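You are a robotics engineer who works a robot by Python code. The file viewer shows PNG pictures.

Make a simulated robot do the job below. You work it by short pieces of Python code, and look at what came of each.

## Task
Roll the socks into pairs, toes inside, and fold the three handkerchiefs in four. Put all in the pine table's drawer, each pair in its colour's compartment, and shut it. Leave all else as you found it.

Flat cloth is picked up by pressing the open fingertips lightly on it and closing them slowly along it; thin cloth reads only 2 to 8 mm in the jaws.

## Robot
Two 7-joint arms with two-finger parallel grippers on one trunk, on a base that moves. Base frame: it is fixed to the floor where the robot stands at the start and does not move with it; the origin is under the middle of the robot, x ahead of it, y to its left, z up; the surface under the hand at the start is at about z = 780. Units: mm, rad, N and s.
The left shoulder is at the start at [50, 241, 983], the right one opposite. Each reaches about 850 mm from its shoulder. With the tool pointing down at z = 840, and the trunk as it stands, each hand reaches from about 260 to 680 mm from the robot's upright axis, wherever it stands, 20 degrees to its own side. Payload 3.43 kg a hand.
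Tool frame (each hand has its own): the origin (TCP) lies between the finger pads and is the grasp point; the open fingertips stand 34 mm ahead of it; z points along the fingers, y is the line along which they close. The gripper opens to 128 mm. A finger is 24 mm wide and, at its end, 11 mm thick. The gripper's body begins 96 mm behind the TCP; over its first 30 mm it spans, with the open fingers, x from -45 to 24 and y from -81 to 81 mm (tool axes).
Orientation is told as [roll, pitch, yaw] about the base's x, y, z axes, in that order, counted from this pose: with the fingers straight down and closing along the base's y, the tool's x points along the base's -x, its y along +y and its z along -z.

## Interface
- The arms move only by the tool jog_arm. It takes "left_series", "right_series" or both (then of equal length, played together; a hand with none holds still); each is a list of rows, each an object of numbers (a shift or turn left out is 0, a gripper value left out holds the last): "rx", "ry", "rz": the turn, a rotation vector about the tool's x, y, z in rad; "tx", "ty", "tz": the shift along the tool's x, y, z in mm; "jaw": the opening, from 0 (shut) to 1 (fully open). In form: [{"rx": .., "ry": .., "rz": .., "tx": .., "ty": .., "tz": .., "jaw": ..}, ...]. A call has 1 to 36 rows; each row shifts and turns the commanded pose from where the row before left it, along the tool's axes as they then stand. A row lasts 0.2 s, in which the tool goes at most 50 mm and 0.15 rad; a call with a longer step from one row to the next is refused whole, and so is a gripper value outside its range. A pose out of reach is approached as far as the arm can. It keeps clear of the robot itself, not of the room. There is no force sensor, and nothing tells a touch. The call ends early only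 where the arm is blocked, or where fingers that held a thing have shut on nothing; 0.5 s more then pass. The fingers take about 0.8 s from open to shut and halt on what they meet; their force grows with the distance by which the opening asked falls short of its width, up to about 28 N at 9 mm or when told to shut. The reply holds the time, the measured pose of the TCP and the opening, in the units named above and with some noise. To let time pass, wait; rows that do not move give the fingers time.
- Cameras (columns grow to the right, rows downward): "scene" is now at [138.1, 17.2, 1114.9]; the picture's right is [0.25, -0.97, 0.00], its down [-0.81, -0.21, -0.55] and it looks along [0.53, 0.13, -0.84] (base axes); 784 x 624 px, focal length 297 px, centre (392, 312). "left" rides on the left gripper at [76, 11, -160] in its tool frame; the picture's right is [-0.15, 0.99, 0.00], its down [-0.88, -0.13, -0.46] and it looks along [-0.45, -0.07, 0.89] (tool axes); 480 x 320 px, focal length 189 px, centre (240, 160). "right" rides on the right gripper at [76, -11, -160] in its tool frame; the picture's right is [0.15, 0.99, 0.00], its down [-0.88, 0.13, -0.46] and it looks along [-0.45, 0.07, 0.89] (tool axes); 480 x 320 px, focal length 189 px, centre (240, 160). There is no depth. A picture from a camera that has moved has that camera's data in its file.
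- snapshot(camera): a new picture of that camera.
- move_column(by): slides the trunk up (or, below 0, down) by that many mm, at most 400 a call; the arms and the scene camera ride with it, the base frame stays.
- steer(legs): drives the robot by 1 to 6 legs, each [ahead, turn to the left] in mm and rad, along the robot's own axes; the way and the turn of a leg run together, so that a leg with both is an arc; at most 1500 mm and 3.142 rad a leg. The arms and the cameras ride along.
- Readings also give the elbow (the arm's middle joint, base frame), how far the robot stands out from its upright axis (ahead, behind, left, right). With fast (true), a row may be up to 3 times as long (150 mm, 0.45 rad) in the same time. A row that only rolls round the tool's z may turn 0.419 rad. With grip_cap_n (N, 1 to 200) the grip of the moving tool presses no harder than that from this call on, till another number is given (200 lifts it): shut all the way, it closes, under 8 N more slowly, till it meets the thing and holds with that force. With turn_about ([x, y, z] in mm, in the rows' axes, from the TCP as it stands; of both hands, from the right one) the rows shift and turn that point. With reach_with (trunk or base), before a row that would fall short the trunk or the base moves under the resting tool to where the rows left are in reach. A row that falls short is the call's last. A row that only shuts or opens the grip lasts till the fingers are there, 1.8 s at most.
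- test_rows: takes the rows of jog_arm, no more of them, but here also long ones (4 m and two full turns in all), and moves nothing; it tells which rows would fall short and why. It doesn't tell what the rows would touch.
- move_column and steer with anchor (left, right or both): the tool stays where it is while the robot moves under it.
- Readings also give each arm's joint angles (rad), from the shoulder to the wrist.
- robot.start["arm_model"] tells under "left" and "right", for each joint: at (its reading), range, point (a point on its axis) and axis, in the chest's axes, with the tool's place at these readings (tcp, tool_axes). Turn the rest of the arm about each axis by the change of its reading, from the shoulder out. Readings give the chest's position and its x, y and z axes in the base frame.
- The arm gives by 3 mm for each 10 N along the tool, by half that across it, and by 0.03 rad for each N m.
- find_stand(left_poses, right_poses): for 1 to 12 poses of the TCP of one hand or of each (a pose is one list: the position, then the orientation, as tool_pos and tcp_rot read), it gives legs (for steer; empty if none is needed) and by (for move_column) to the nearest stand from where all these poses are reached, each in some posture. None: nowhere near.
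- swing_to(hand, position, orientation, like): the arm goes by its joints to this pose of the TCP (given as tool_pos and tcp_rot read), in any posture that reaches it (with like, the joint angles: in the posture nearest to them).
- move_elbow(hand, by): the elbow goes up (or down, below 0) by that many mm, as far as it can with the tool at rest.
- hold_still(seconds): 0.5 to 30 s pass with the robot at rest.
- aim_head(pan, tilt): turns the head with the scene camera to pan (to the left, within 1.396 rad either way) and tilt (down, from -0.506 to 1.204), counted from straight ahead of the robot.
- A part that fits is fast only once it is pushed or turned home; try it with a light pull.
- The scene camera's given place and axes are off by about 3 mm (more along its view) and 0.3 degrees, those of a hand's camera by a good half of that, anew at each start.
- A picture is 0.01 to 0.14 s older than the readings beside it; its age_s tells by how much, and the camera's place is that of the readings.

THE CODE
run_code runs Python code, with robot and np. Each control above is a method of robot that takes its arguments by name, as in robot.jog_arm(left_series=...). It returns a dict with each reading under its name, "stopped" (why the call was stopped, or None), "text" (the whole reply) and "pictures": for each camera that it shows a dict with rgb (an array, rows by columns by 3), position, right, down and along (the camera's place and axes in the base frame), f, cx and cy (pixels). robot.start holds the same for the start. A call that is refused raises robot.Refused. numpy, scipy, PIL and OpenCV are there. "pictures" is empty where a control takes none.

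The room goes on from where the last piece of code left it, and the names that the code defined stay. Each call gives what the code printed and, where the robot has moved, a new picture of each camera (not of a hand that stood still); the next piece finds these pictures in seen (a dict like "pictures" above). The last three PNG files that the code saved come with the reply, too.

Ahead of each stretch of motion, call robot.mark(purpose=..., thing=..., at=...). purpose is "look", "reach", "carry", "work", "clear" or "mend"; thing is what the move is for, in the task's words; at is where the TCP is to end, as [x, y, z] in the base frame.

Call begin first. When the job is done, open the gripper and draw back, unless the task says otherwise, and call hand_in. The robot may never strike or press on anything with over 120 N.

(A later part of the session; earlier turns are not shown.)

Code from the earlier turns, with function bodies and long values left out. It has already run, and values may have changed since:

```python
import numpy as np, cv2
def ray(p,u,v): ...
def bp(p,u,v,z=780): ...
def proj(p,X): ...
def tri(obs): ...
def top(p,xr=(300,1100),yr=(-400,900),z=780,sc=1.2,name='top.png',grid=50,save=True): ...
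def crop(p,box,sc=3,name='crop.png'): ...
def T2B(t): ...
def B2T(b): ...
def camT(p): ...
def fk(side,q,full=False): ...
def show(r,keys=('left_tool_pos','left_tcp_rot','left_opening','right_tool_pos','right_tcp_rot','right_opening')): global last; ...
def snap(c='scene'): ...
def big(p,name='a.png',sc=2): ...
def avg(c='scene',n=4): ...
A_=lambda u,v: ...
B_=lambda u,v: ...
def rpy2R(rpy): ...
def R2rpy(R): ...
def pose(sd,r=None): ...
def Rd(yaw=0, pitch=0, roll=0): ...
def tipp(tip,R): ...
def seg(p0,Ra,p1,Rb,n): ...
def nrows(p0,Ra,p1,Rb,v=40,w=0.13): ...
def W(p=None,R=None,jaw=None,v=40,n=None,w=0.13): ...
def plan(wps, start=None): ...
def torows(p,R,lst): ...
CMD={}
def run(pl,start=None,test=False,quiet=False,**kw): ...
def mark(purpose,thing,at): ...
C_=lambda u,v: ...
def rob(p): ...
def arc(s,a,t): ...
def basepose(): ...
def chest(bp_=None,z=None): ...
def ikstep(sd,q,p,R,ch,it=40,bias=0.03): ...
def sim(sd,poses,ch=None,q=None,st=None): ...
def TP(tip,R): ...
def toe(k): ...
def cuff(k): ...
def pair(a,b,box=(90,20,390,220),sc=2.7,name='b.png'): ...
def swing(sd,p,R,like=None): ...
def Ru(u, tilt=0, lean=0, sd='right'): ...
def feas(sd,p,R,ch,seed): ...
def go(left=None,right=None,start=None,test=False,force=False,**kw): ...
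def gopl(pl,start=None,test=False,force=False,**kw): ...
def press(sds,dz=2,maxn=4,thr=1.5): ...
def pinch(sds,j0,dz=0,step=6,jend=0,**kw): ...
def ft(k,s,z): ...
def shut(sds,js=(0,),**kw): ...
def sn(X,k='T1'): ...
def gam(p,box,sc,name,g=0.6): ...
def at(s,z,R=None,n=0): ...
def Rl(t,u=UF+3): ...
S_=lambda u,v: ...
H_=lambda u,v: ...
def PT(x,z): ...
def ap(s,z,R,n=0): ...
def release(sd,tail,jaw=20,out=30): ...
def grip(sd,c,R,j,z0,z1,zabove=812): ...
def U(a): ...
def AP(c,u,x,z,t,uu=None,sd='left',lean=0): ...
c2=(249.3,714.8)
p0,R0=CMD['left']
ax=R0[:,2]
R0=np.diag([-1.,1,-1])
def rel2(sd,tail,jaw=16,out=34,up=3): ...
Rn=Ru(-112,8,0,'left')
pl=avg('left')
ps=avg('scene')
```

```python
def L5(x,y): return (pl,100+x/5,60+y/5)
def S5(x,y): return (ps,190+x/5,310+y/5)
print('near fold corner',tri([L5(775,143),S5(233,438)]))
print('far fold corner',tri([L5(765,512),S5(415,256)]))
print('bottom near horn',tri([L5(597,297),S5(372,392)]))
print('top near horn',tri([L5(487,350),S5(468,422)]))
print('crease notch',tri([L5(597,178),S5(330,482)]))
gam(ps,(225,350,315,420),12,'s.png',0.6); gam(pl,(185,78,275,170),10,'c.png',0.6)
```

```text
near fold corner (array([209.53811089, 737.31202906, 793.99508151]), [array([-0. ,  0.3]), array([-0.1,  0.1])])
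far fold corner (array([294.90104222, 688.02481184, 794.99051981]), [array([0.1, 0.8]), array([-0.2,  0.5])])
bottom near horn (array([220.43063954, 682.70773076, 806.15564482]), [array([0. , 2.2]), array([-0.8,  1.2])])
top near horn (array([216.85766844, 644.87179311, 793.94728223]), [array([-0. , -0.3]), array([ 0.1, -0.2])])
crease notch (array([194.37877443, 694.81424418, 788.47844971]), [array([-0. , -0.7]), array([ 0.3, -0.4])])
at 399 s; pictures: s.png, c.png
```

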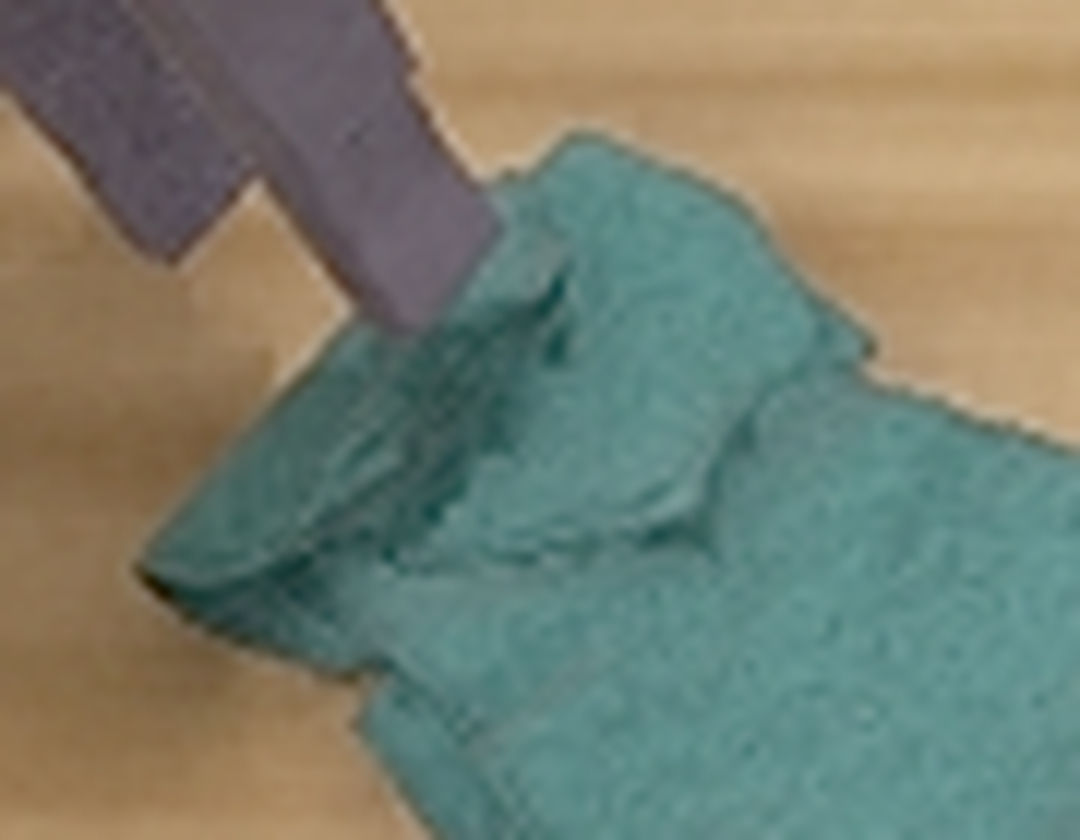

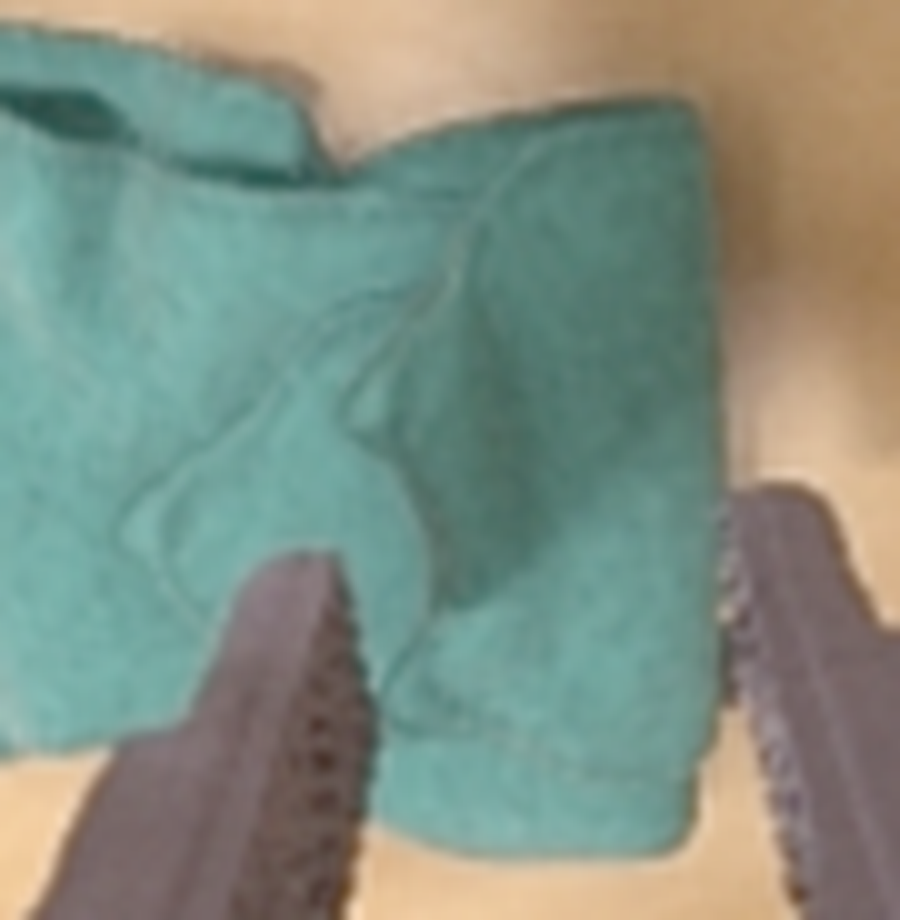

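```python
c3=(242.5,703.1); u3=-120
R=Ru(u3,8,0,'left')
mark('reach','teal socks',(244,707,816))
r=grip('left',c3,R,36,784.5,782,822)
pl=avg('left'); ps=avg('scene')
gam(ps,(210,340,350,450),8,'s.png',0.7); gam(pl,(140,60,300,190),7,'c.png',0.6)
```

```text
10 rows: every row is in reach
left err [ 1.  -0.6  4.5] 0.005
t 400.9 stopped: None
  left T [245.9 706.6 820.2] rot [-0.141, 0.002, -0.784] open 6.5 q [ 1.47  0.87 -1.85  1.52  1.67 -1.2   0.09] elb [  31.  894. 1159.]
  right T [289.3 190.2 930. ] rot [0.004, -0.007, -1.831] open 40.5 q [ 1.61  0.72 -1.7   1.5  -1.54  1.48 -0.79] elb [  61.   -3. 1194.]
  base T [-237.3  428.6] hd -0.002 chest [-233.5  428.3 1186.7]
at 401 s; pictures: scene, left, s.png, c.png
```

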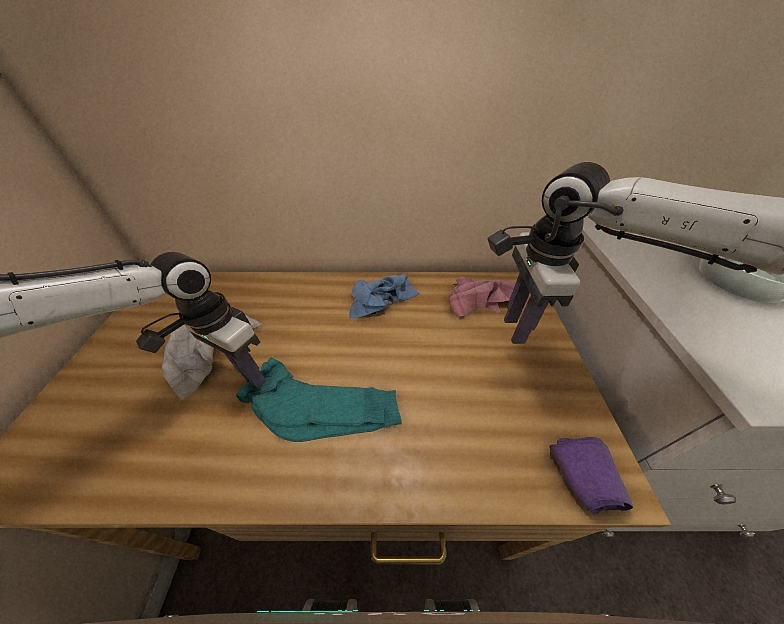

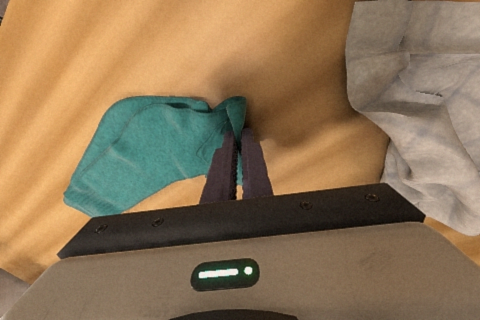

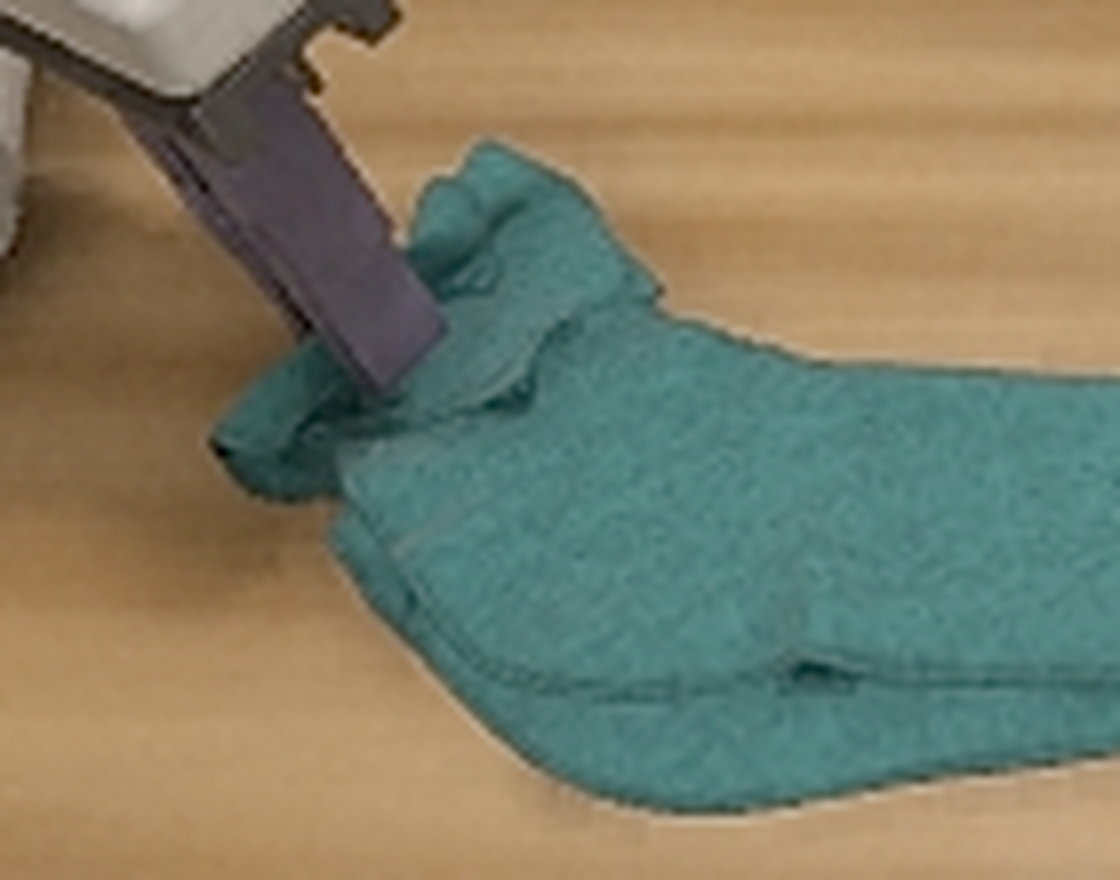

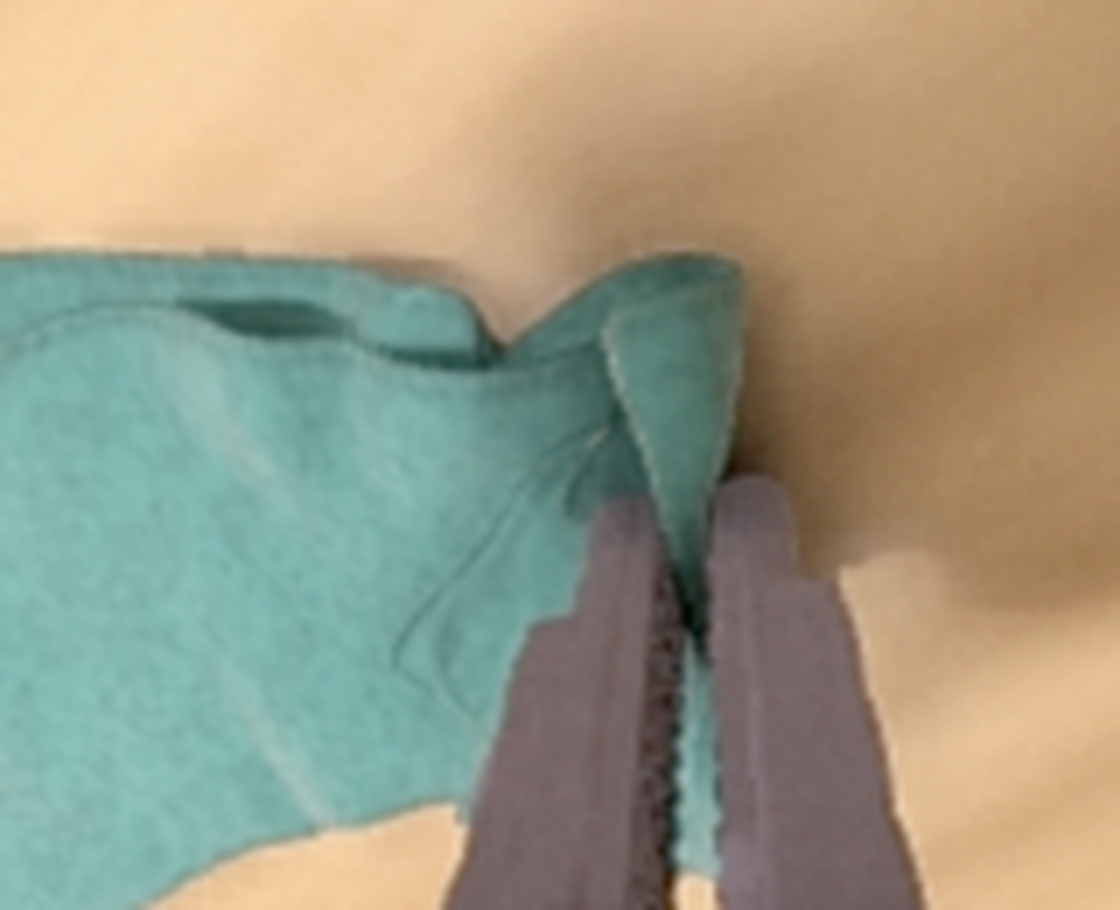

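```python
mark('work','teal socks',(189,610,826))
r=go(left=[W(*AP(c3,u3,3,804,-8),v=14),W(*AP(c3,u3,18,823,-30),v=14),W(*AP(c3,u3,45,824,-50,-118),v=14),W(*AP(c3,u3,72,812,-58,-116),v=14)],start=dict(CMD))
pl=avg('left'); ps=avg('scene')
gam(ps,(210,340,350,450),8,'s.png',0.7); gam(pl,(150,60,290,180),8,'c.png',0.6)
```

```text
12 rows: every row is in reach
left err [0.3 0.8 1.5] 0.007
t 403.8 stopped: None
  left T [194.1 615.6 831.5] rot [1.011, 0.003, -0.716] open 6.1 q [ 1.44  0.08 -2.21  1.68  1.06 -1.92  1.31] elb [ 124.  677. 1136.]
  right T [289.6 190.6 929.8] rot [0.004, -0.007, -1.831] open 40.5 q [ 1.61  0.72 -1.7   1.5  -1.54  1.47 -0.79] elb [  62.   -2. 1195.]
  base T [-237.3  428.6] hd -0.002 chest [-233.1  428.8 1187.8]
at 404 s; pictures: scene, left, s.png, c.png
```

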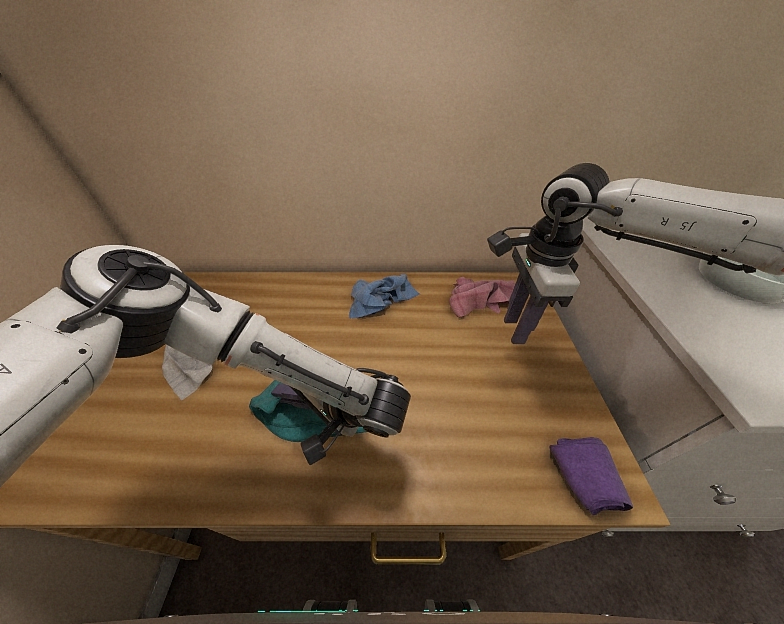

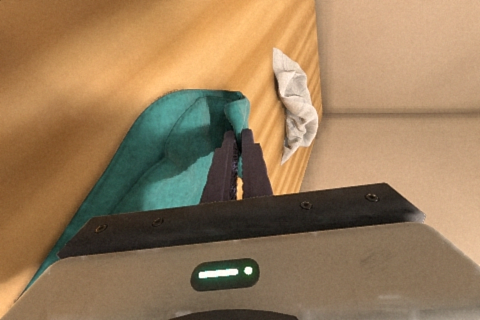

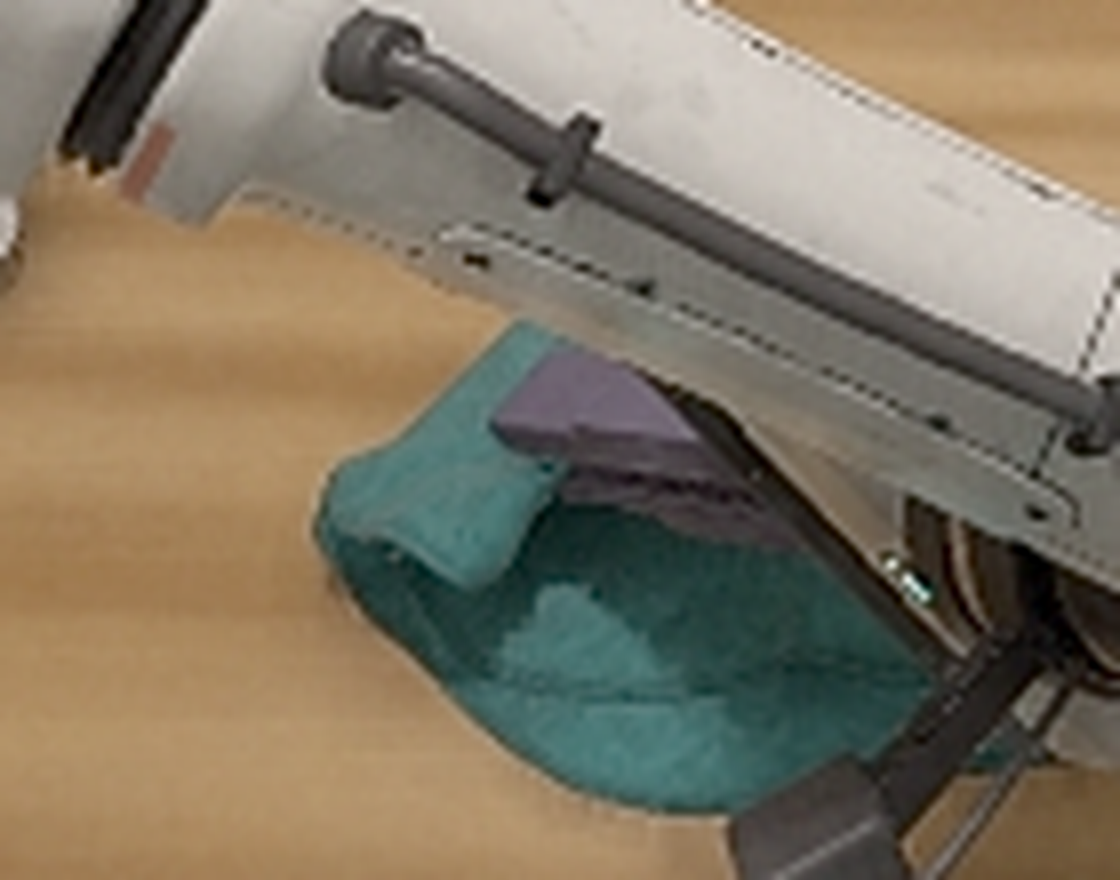

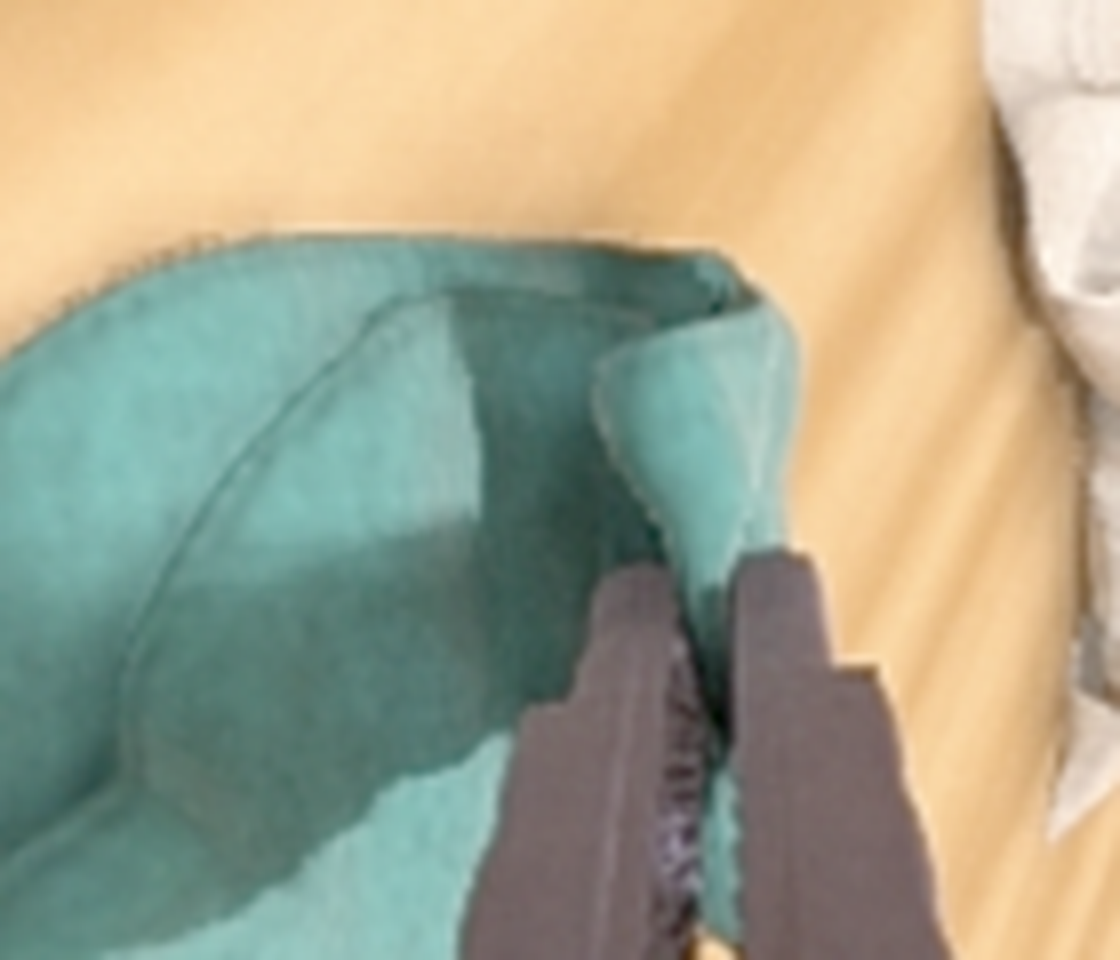

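```python
mark('work','teal socks',(188,600,825))
r=go(left=[W(*AP(c3,u3,88,806,-56,-113),v=9)],start=dict(CMD))
mark('clear','teal socks',(212,665,869))
Rn=Ru(-115,8,0,'left')
r=rel2('left',[W(*AP(c3,u3,105,855,-36,-113),jaw=30,v=30),W(tipp(np.array([212,662,838.]),Rn),Rn,jaw=42,v=35)],jaw=20)
pl=avg('left'); ps=avg('scene')
top(pl,(90,310),(500,740),790,4,'t.png',20); gam(ps,(220,340,430,470),5.5,'s.png',0.7); gam(pl,(100,60,300,200),5,'c.png',0.8)
```

```text
2 rows: every row is in reach
left err [-0.1  0.6  1.7] 0.003
t 404.6 stopped: None
  left T [187.4 601.6 826.7] rot [0.976, 0.0, -0.66] open 6.1 q [ 1.43  0.04 -2.19  1.63  1.12 -1.91  1.34] elb [ 124.  665. 1134.]
  right T [289.8 190.3 929.7] rot [0.004, -0.007, -1.831] open 40.5 q [ 1.61  0.72 -1.7   1.5  -1.54  1.47 -0.79] elb [  62.   -2. 1196.]
  base T [-237.3  428.6] hd -0.002 chest [-233.   428.6 1189.3]
16 rows: every row is in reach
left err [0.4 0.7 1.7] 0.004
t 408.3 stopped: None
  left T [214.4 667.  873.4] rot [-0.143, 0.002, -0.693] open 42.2 q [ 1.59  0.91 -1.86  1.76  1.67 -1.25  0.38] elb [  24.  902. 1188.]
  right T [289.8 190.2 929.7] rot [0.004, -0.007, -1.831] open 40.5 q [ 1.61  0.72 -1.7   1.5  -1.54  1.47 -0.79] elb [  62.   -3. 1196.]
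  base T [-237.3  428.6] hd -0.002 chest [-233.   428.4 1189.8]
at 408 s; pictures: scene, left, t.png, s.png, c.png
```

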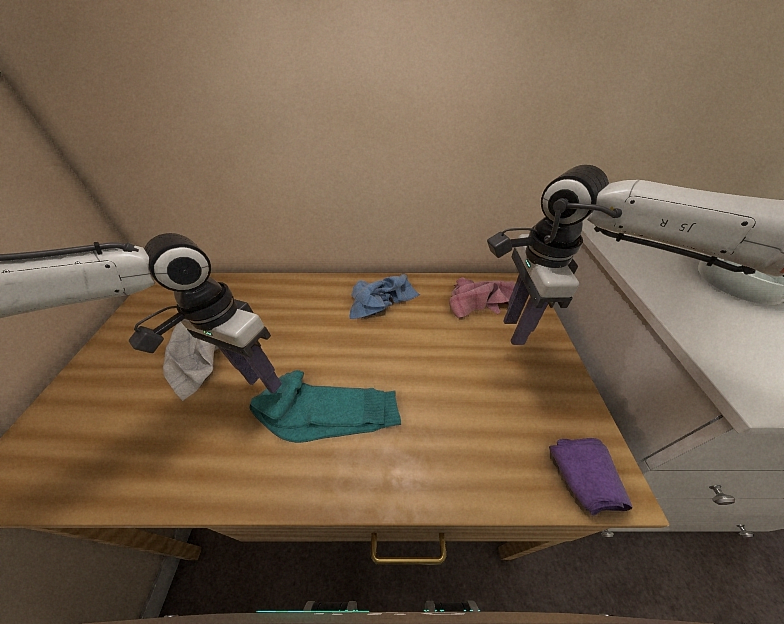

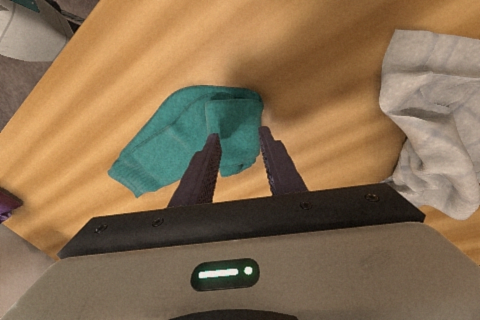

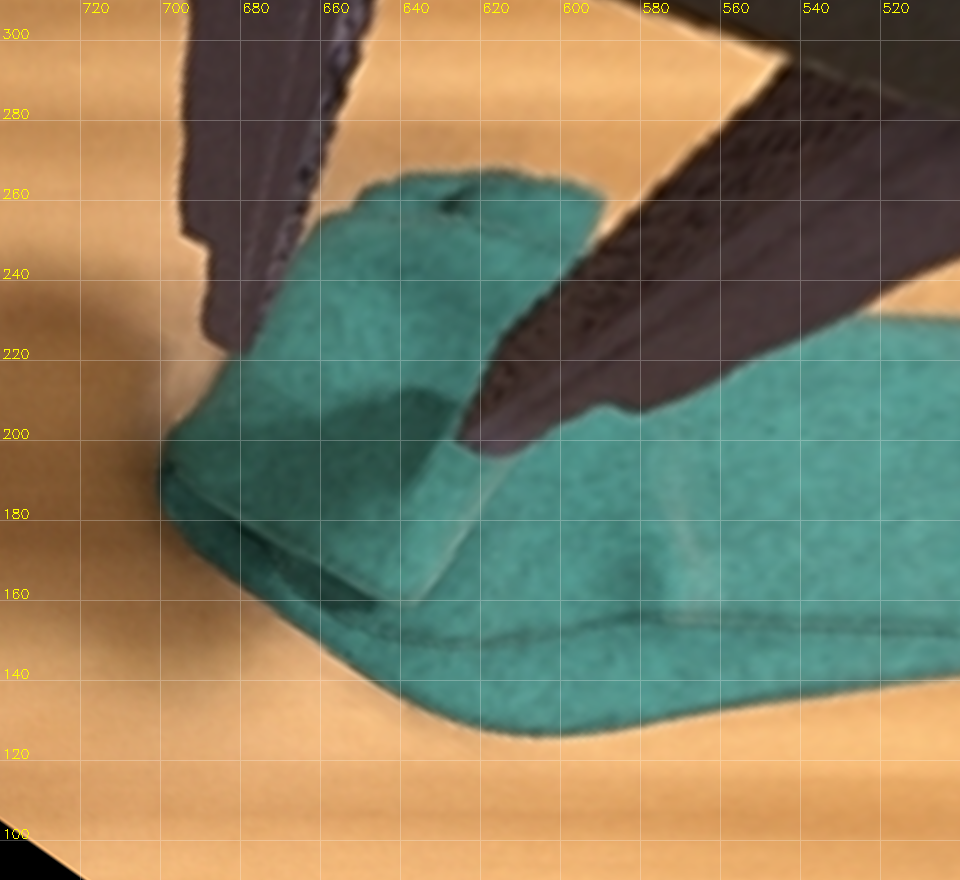

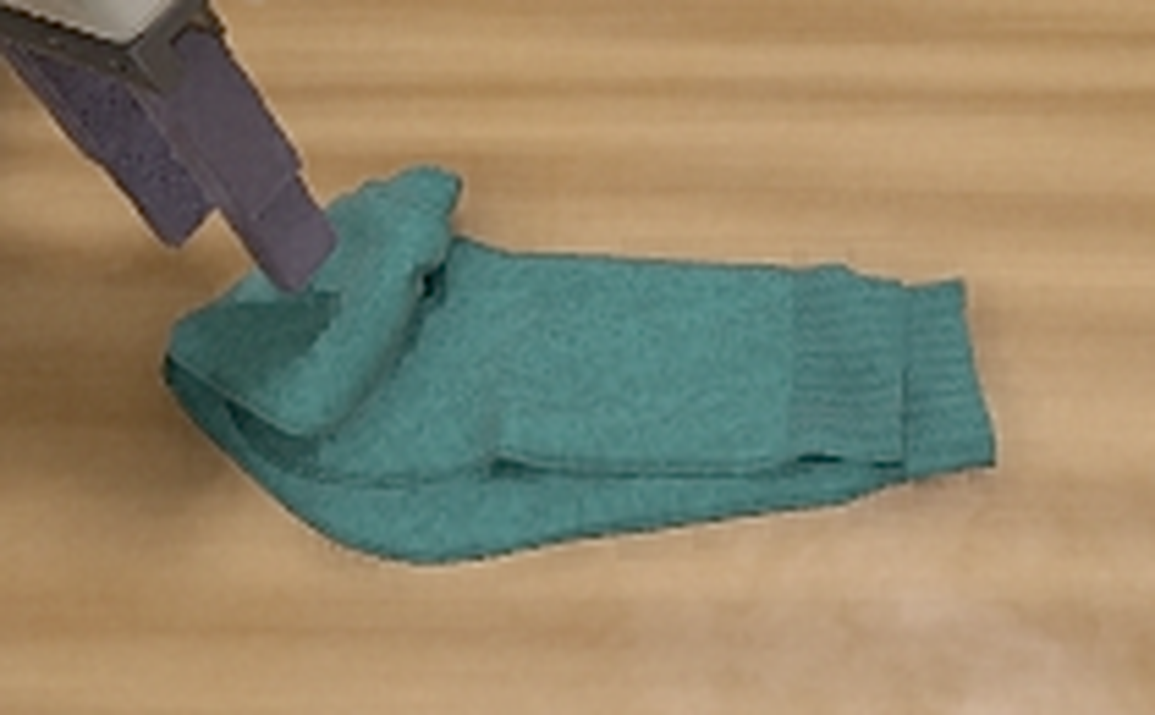

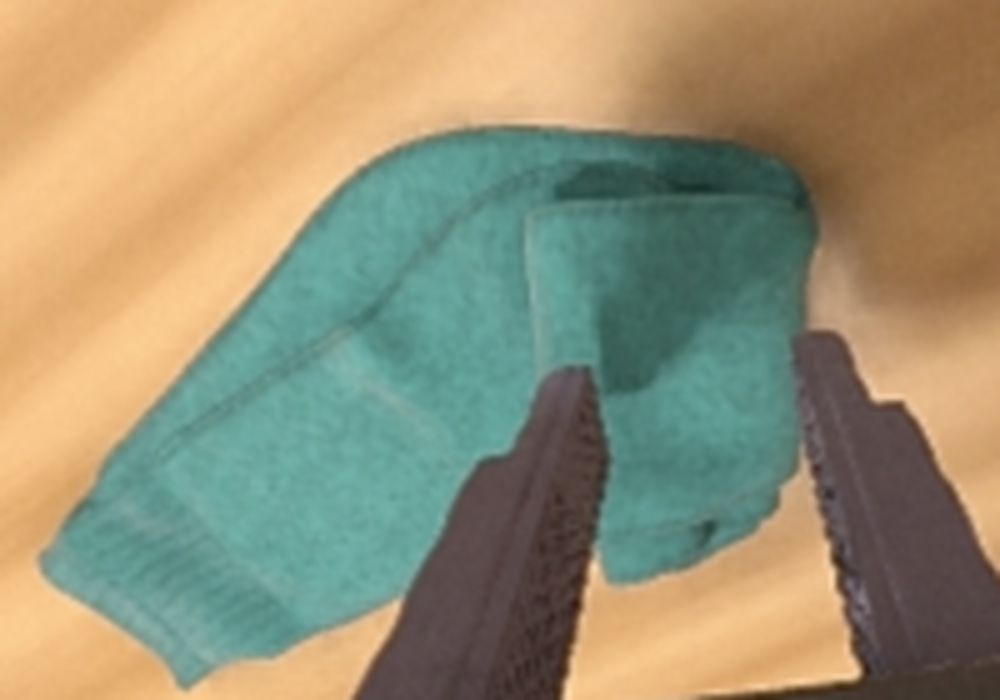

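```python
c4=(218,663.5)
R=Ru(-120,9,0,'left')
mark('reach','teal socks',(220,668,817))
r=grip('left',c4,R,40,785.5,782.5,822)
arc3=[W(*AP(c4,-108,4,806,-8,-119),v=14),W(*AP(c4,-108,20,828,-28,-113),v=14),W(*AP(c4,-108,50,832,-47,-103),v=14),W(*AP(c4,-108,82,819,-56,-94),v=14)]
go(left=arc3,start=dict(CMD),test=True)
pl=avg('left'); ps=avg('scene')
gam(ps,(230,350,370,460),8,'s.png',0.7); gam(pl,(140,60,300,190),7,'c.png',0.6)
```

```text
9 rows: every row is in reach
left err [ 0.8 -0.6  6.1] 0.006
t 410.1 stopped: None
  left T [221.5 667.5 822.2] rot [-0.162, -0.002, -0.782] open 7.7 q [ 1.5   0.86 -1.9   1.64  1.66 -1.15  0.22] elb [  36.  890. 1167.]
  right T [289.2 190.2 930.1] rot [0.004, -0.007, -1.831] open 40.5 q [ 1.61  0.72 -1.7   1.5  -1.54  1.47 -0.79] elb [  61.   -3. 1195.]
  base T [-237.3  428.6] hd -0.002 chest [-233.7  428.2 1188.6]
12 rows: every row is in reach
at 410 s; pictures: scene, left, s.png, c.png
```

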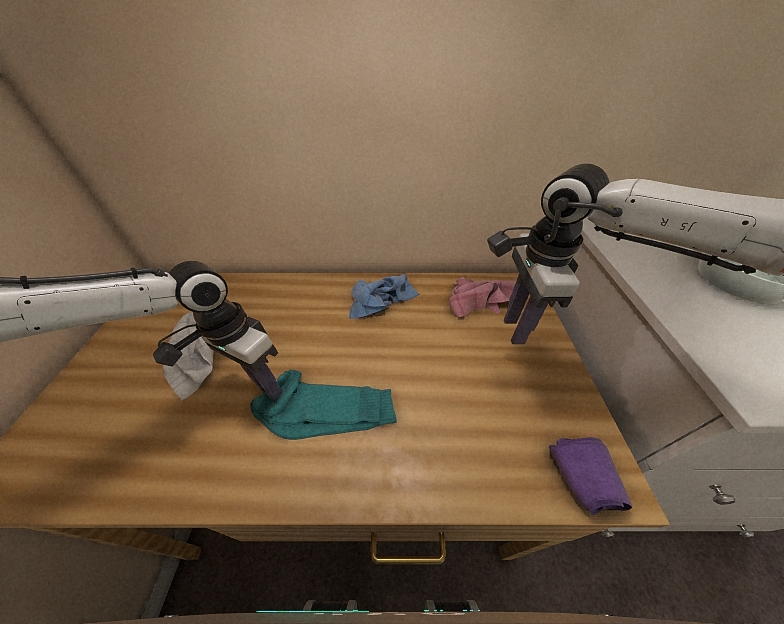

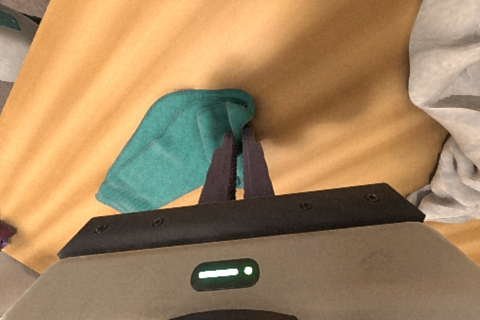

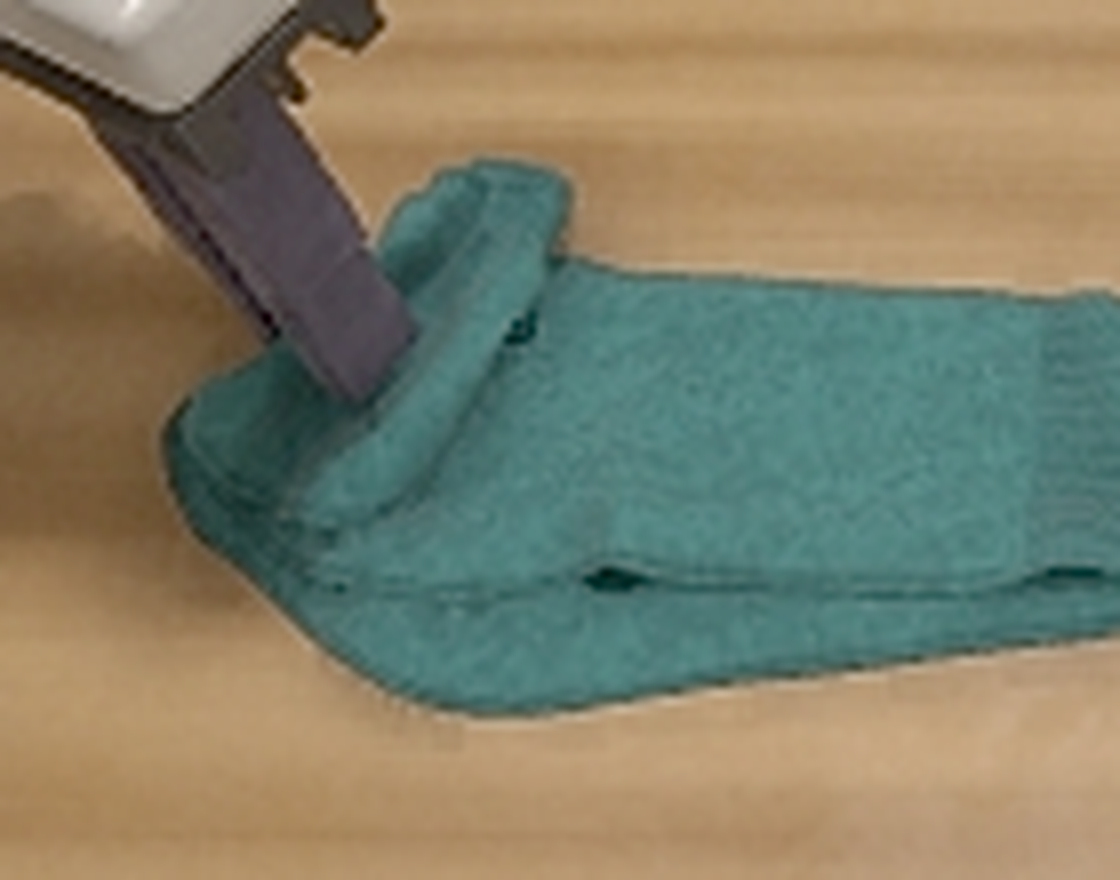

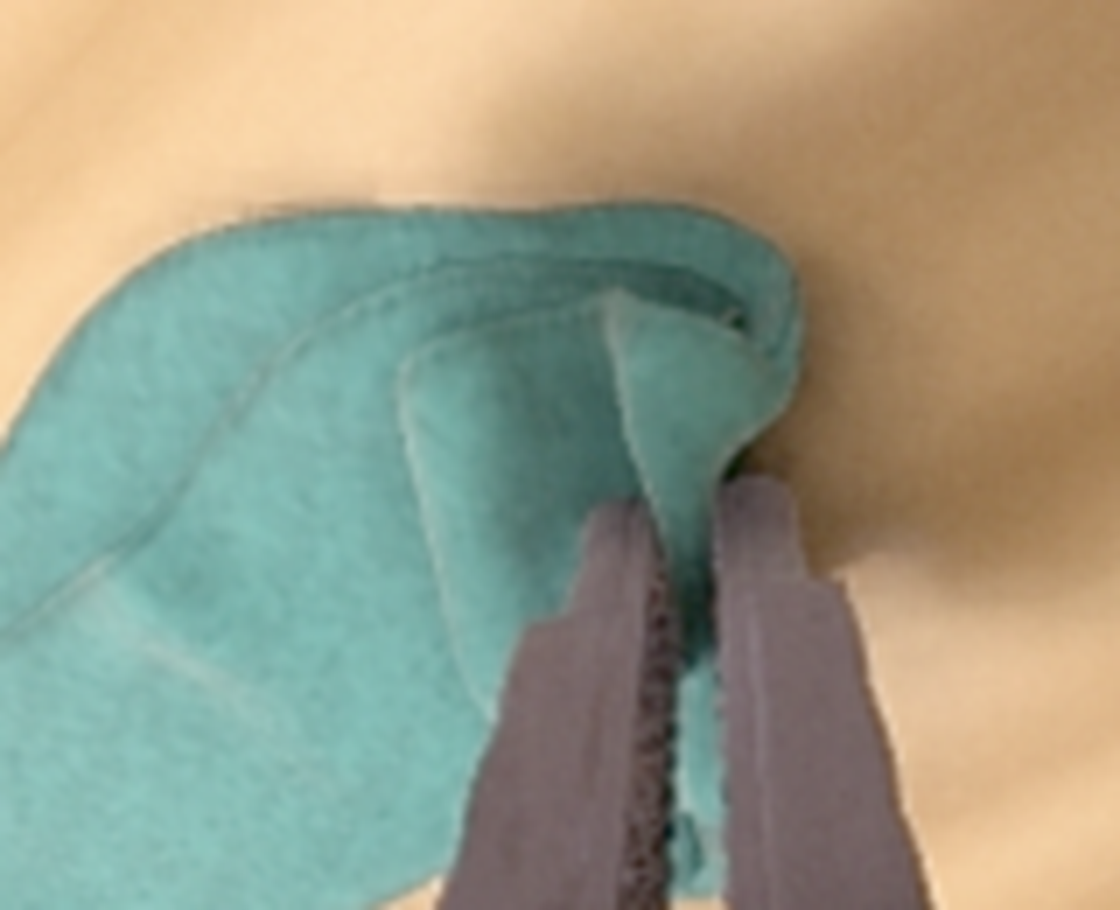

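```python
mark('work','teal socks',(191,557,838))
arc3=[W(*AP(c4,-108,3,806,-8,-119),v=14),W(*AP(c4,-108,17,826,-28,-113),v=14),W(*AP(c4,-108,46,830,-47,-103),v=14),W(*AP(c4,-108,78,818,-56,-93),v=14)]
r=go(left=arc3,start=dict(CMD))
pl=avg('left'); ps=avg('scene')
gam(ps,(230,350,370,460),8,'s.png',0.7); gam(pl,(150,60,290,180),8,'c.png',0.6)
```

```text
12 rows: every row is in reach
left err [-0.2  0.8  1.6] 0.008
t 413.0 stopped: None
  left T [192.2 562.  838.6] rot [0.981, -0.004, -0.314] open 6.6 q [ 1.45 -0.14 -2.18  1.24  1.44 -1.93  1.37] elb [ 118.  608. 1137.]
  right T [289.6 190.6 930.2] rot [0.004, -0.007, -1.831] open 40.5 q [ 1.61  0.72 -1.7   1.5  -1.54  1.48 -0.79] elb [  61.   -3. 1194.]
  base T [-237.3  428.6] hd -0.002 chest [-233.2  428.8 1186.1]
at 414 s; pictures: scene, left, s.png, c.png
```

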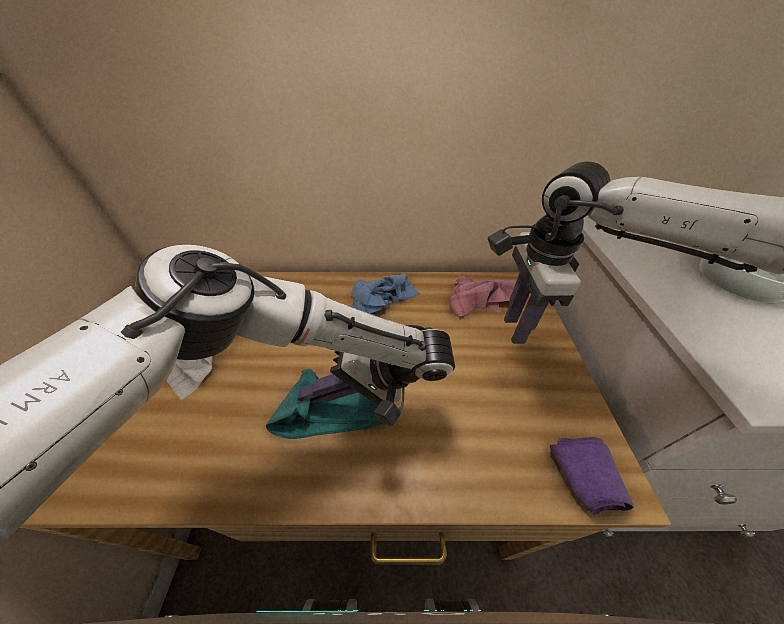

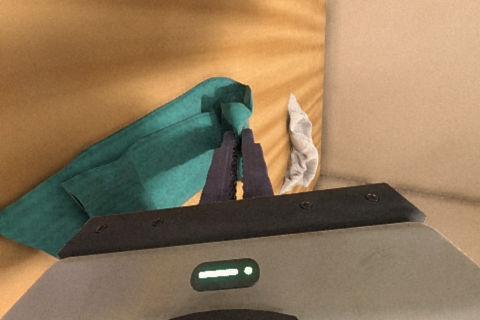

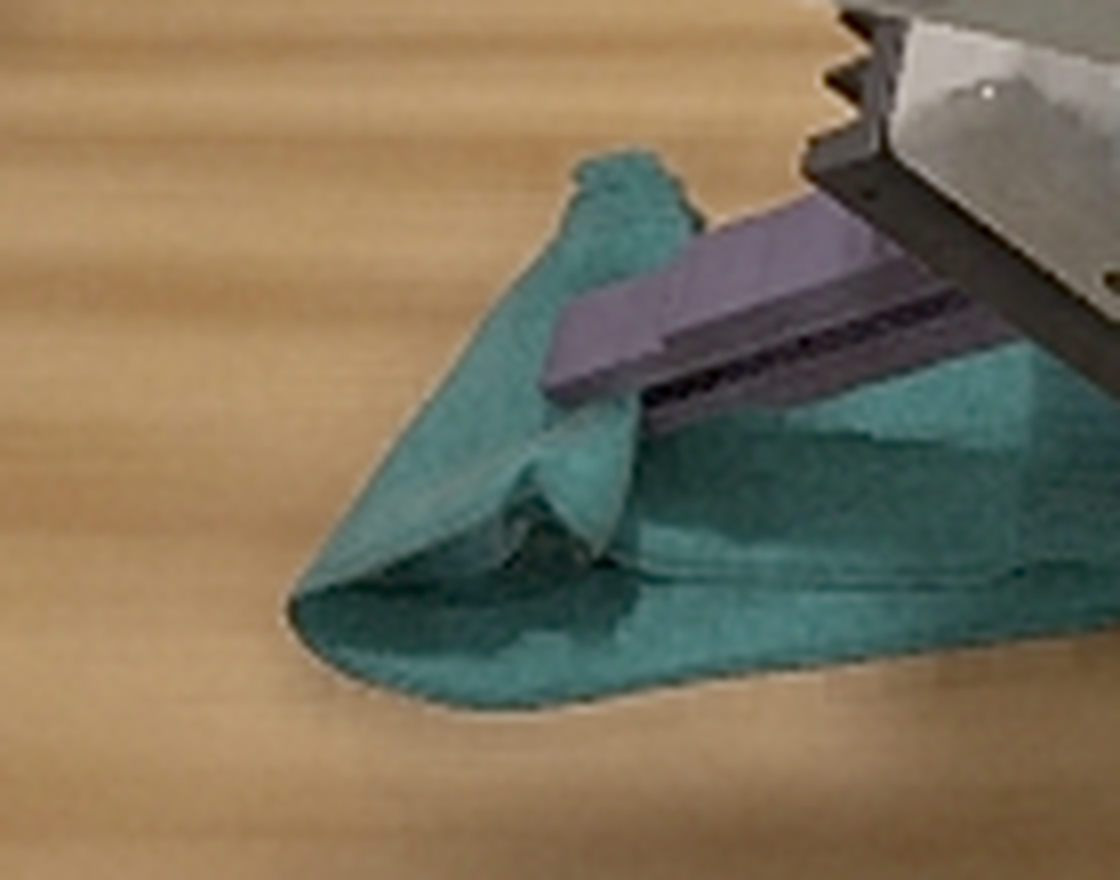

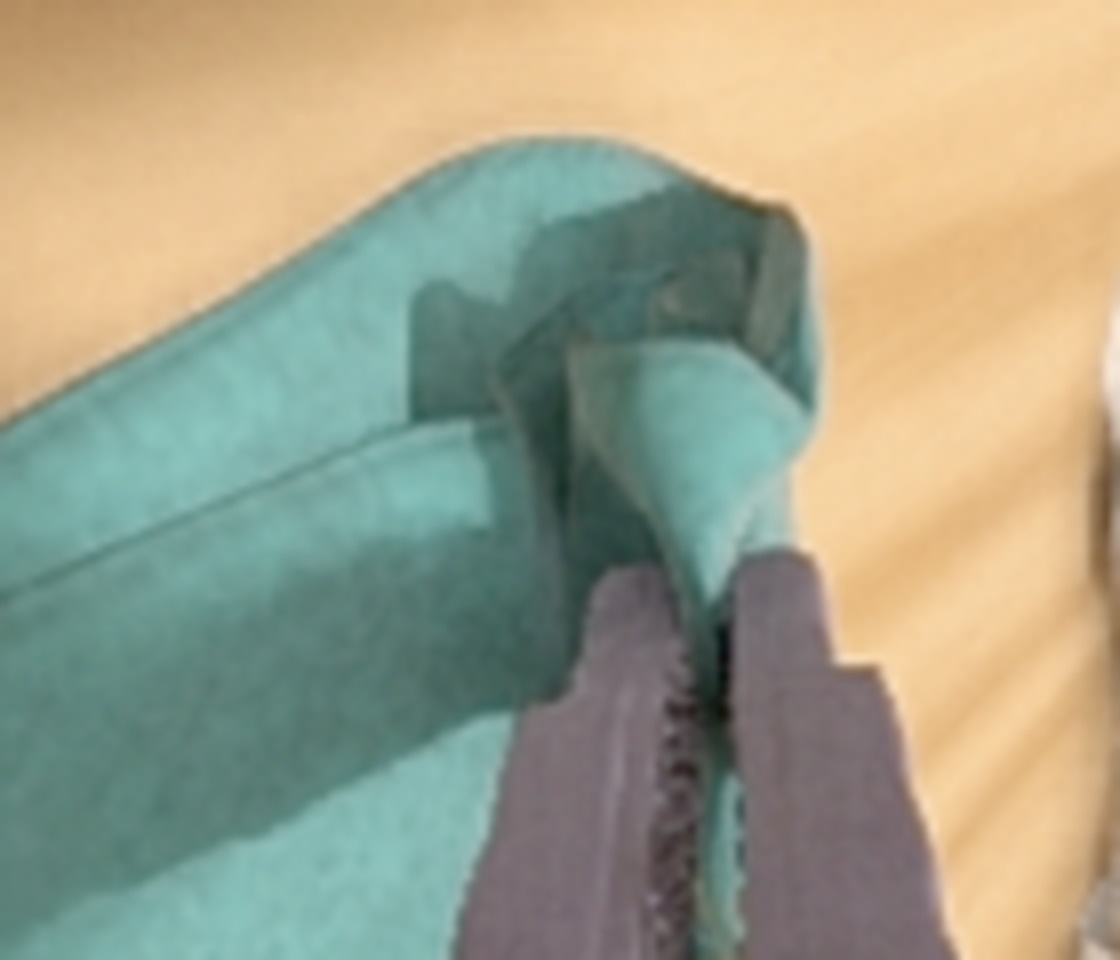

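```python
def TP2(d,w,z,u,t,sd='left',lean=0):
    R=Ru(u,t,lean,sd); return tipp(np.array([d,w,z],float),R),R
mark('work','teal socks',(190,533,829))
r=go(left=[W(*TP2(191,573,815,-92,-55),v=9),W(*TP2(190,560,809,-92,-54),v=9)],start=dict(CMD))
pl=avg('left'); ps=avg('scene')
gam(ps,(240,350,380,460),8,'s.png',0.7); gam(pl,(150,60,290,180),8,'c.png',0.6)
```

```text
4 rows: every row is in reach
left err [-0.1  0.9  1.3] 0.004
t 414.9 stopped: None
  left T [188.9 533.4 830.3] rot [0.946, 0.0, -0.291] open 6.6 q [ 1.41 -0.21 -2.15  1.13  1.45 -1.94  1.36] elb [ 112.  588. 1126.]
  right T [289.9 190.5 929.8] rot [0.004, -0.007, -1.831] open 40.5 q [ 1.61  0.72 -1.7   1.5  -1.54  1.48 -0.79] elb [  61.   -3. 1194.]
  base T [-237.3  428.6] hd -0.002 chest [-233.   428.6 1186.1]
at 415 s; pictures: scene, left, s.png, c.png
```

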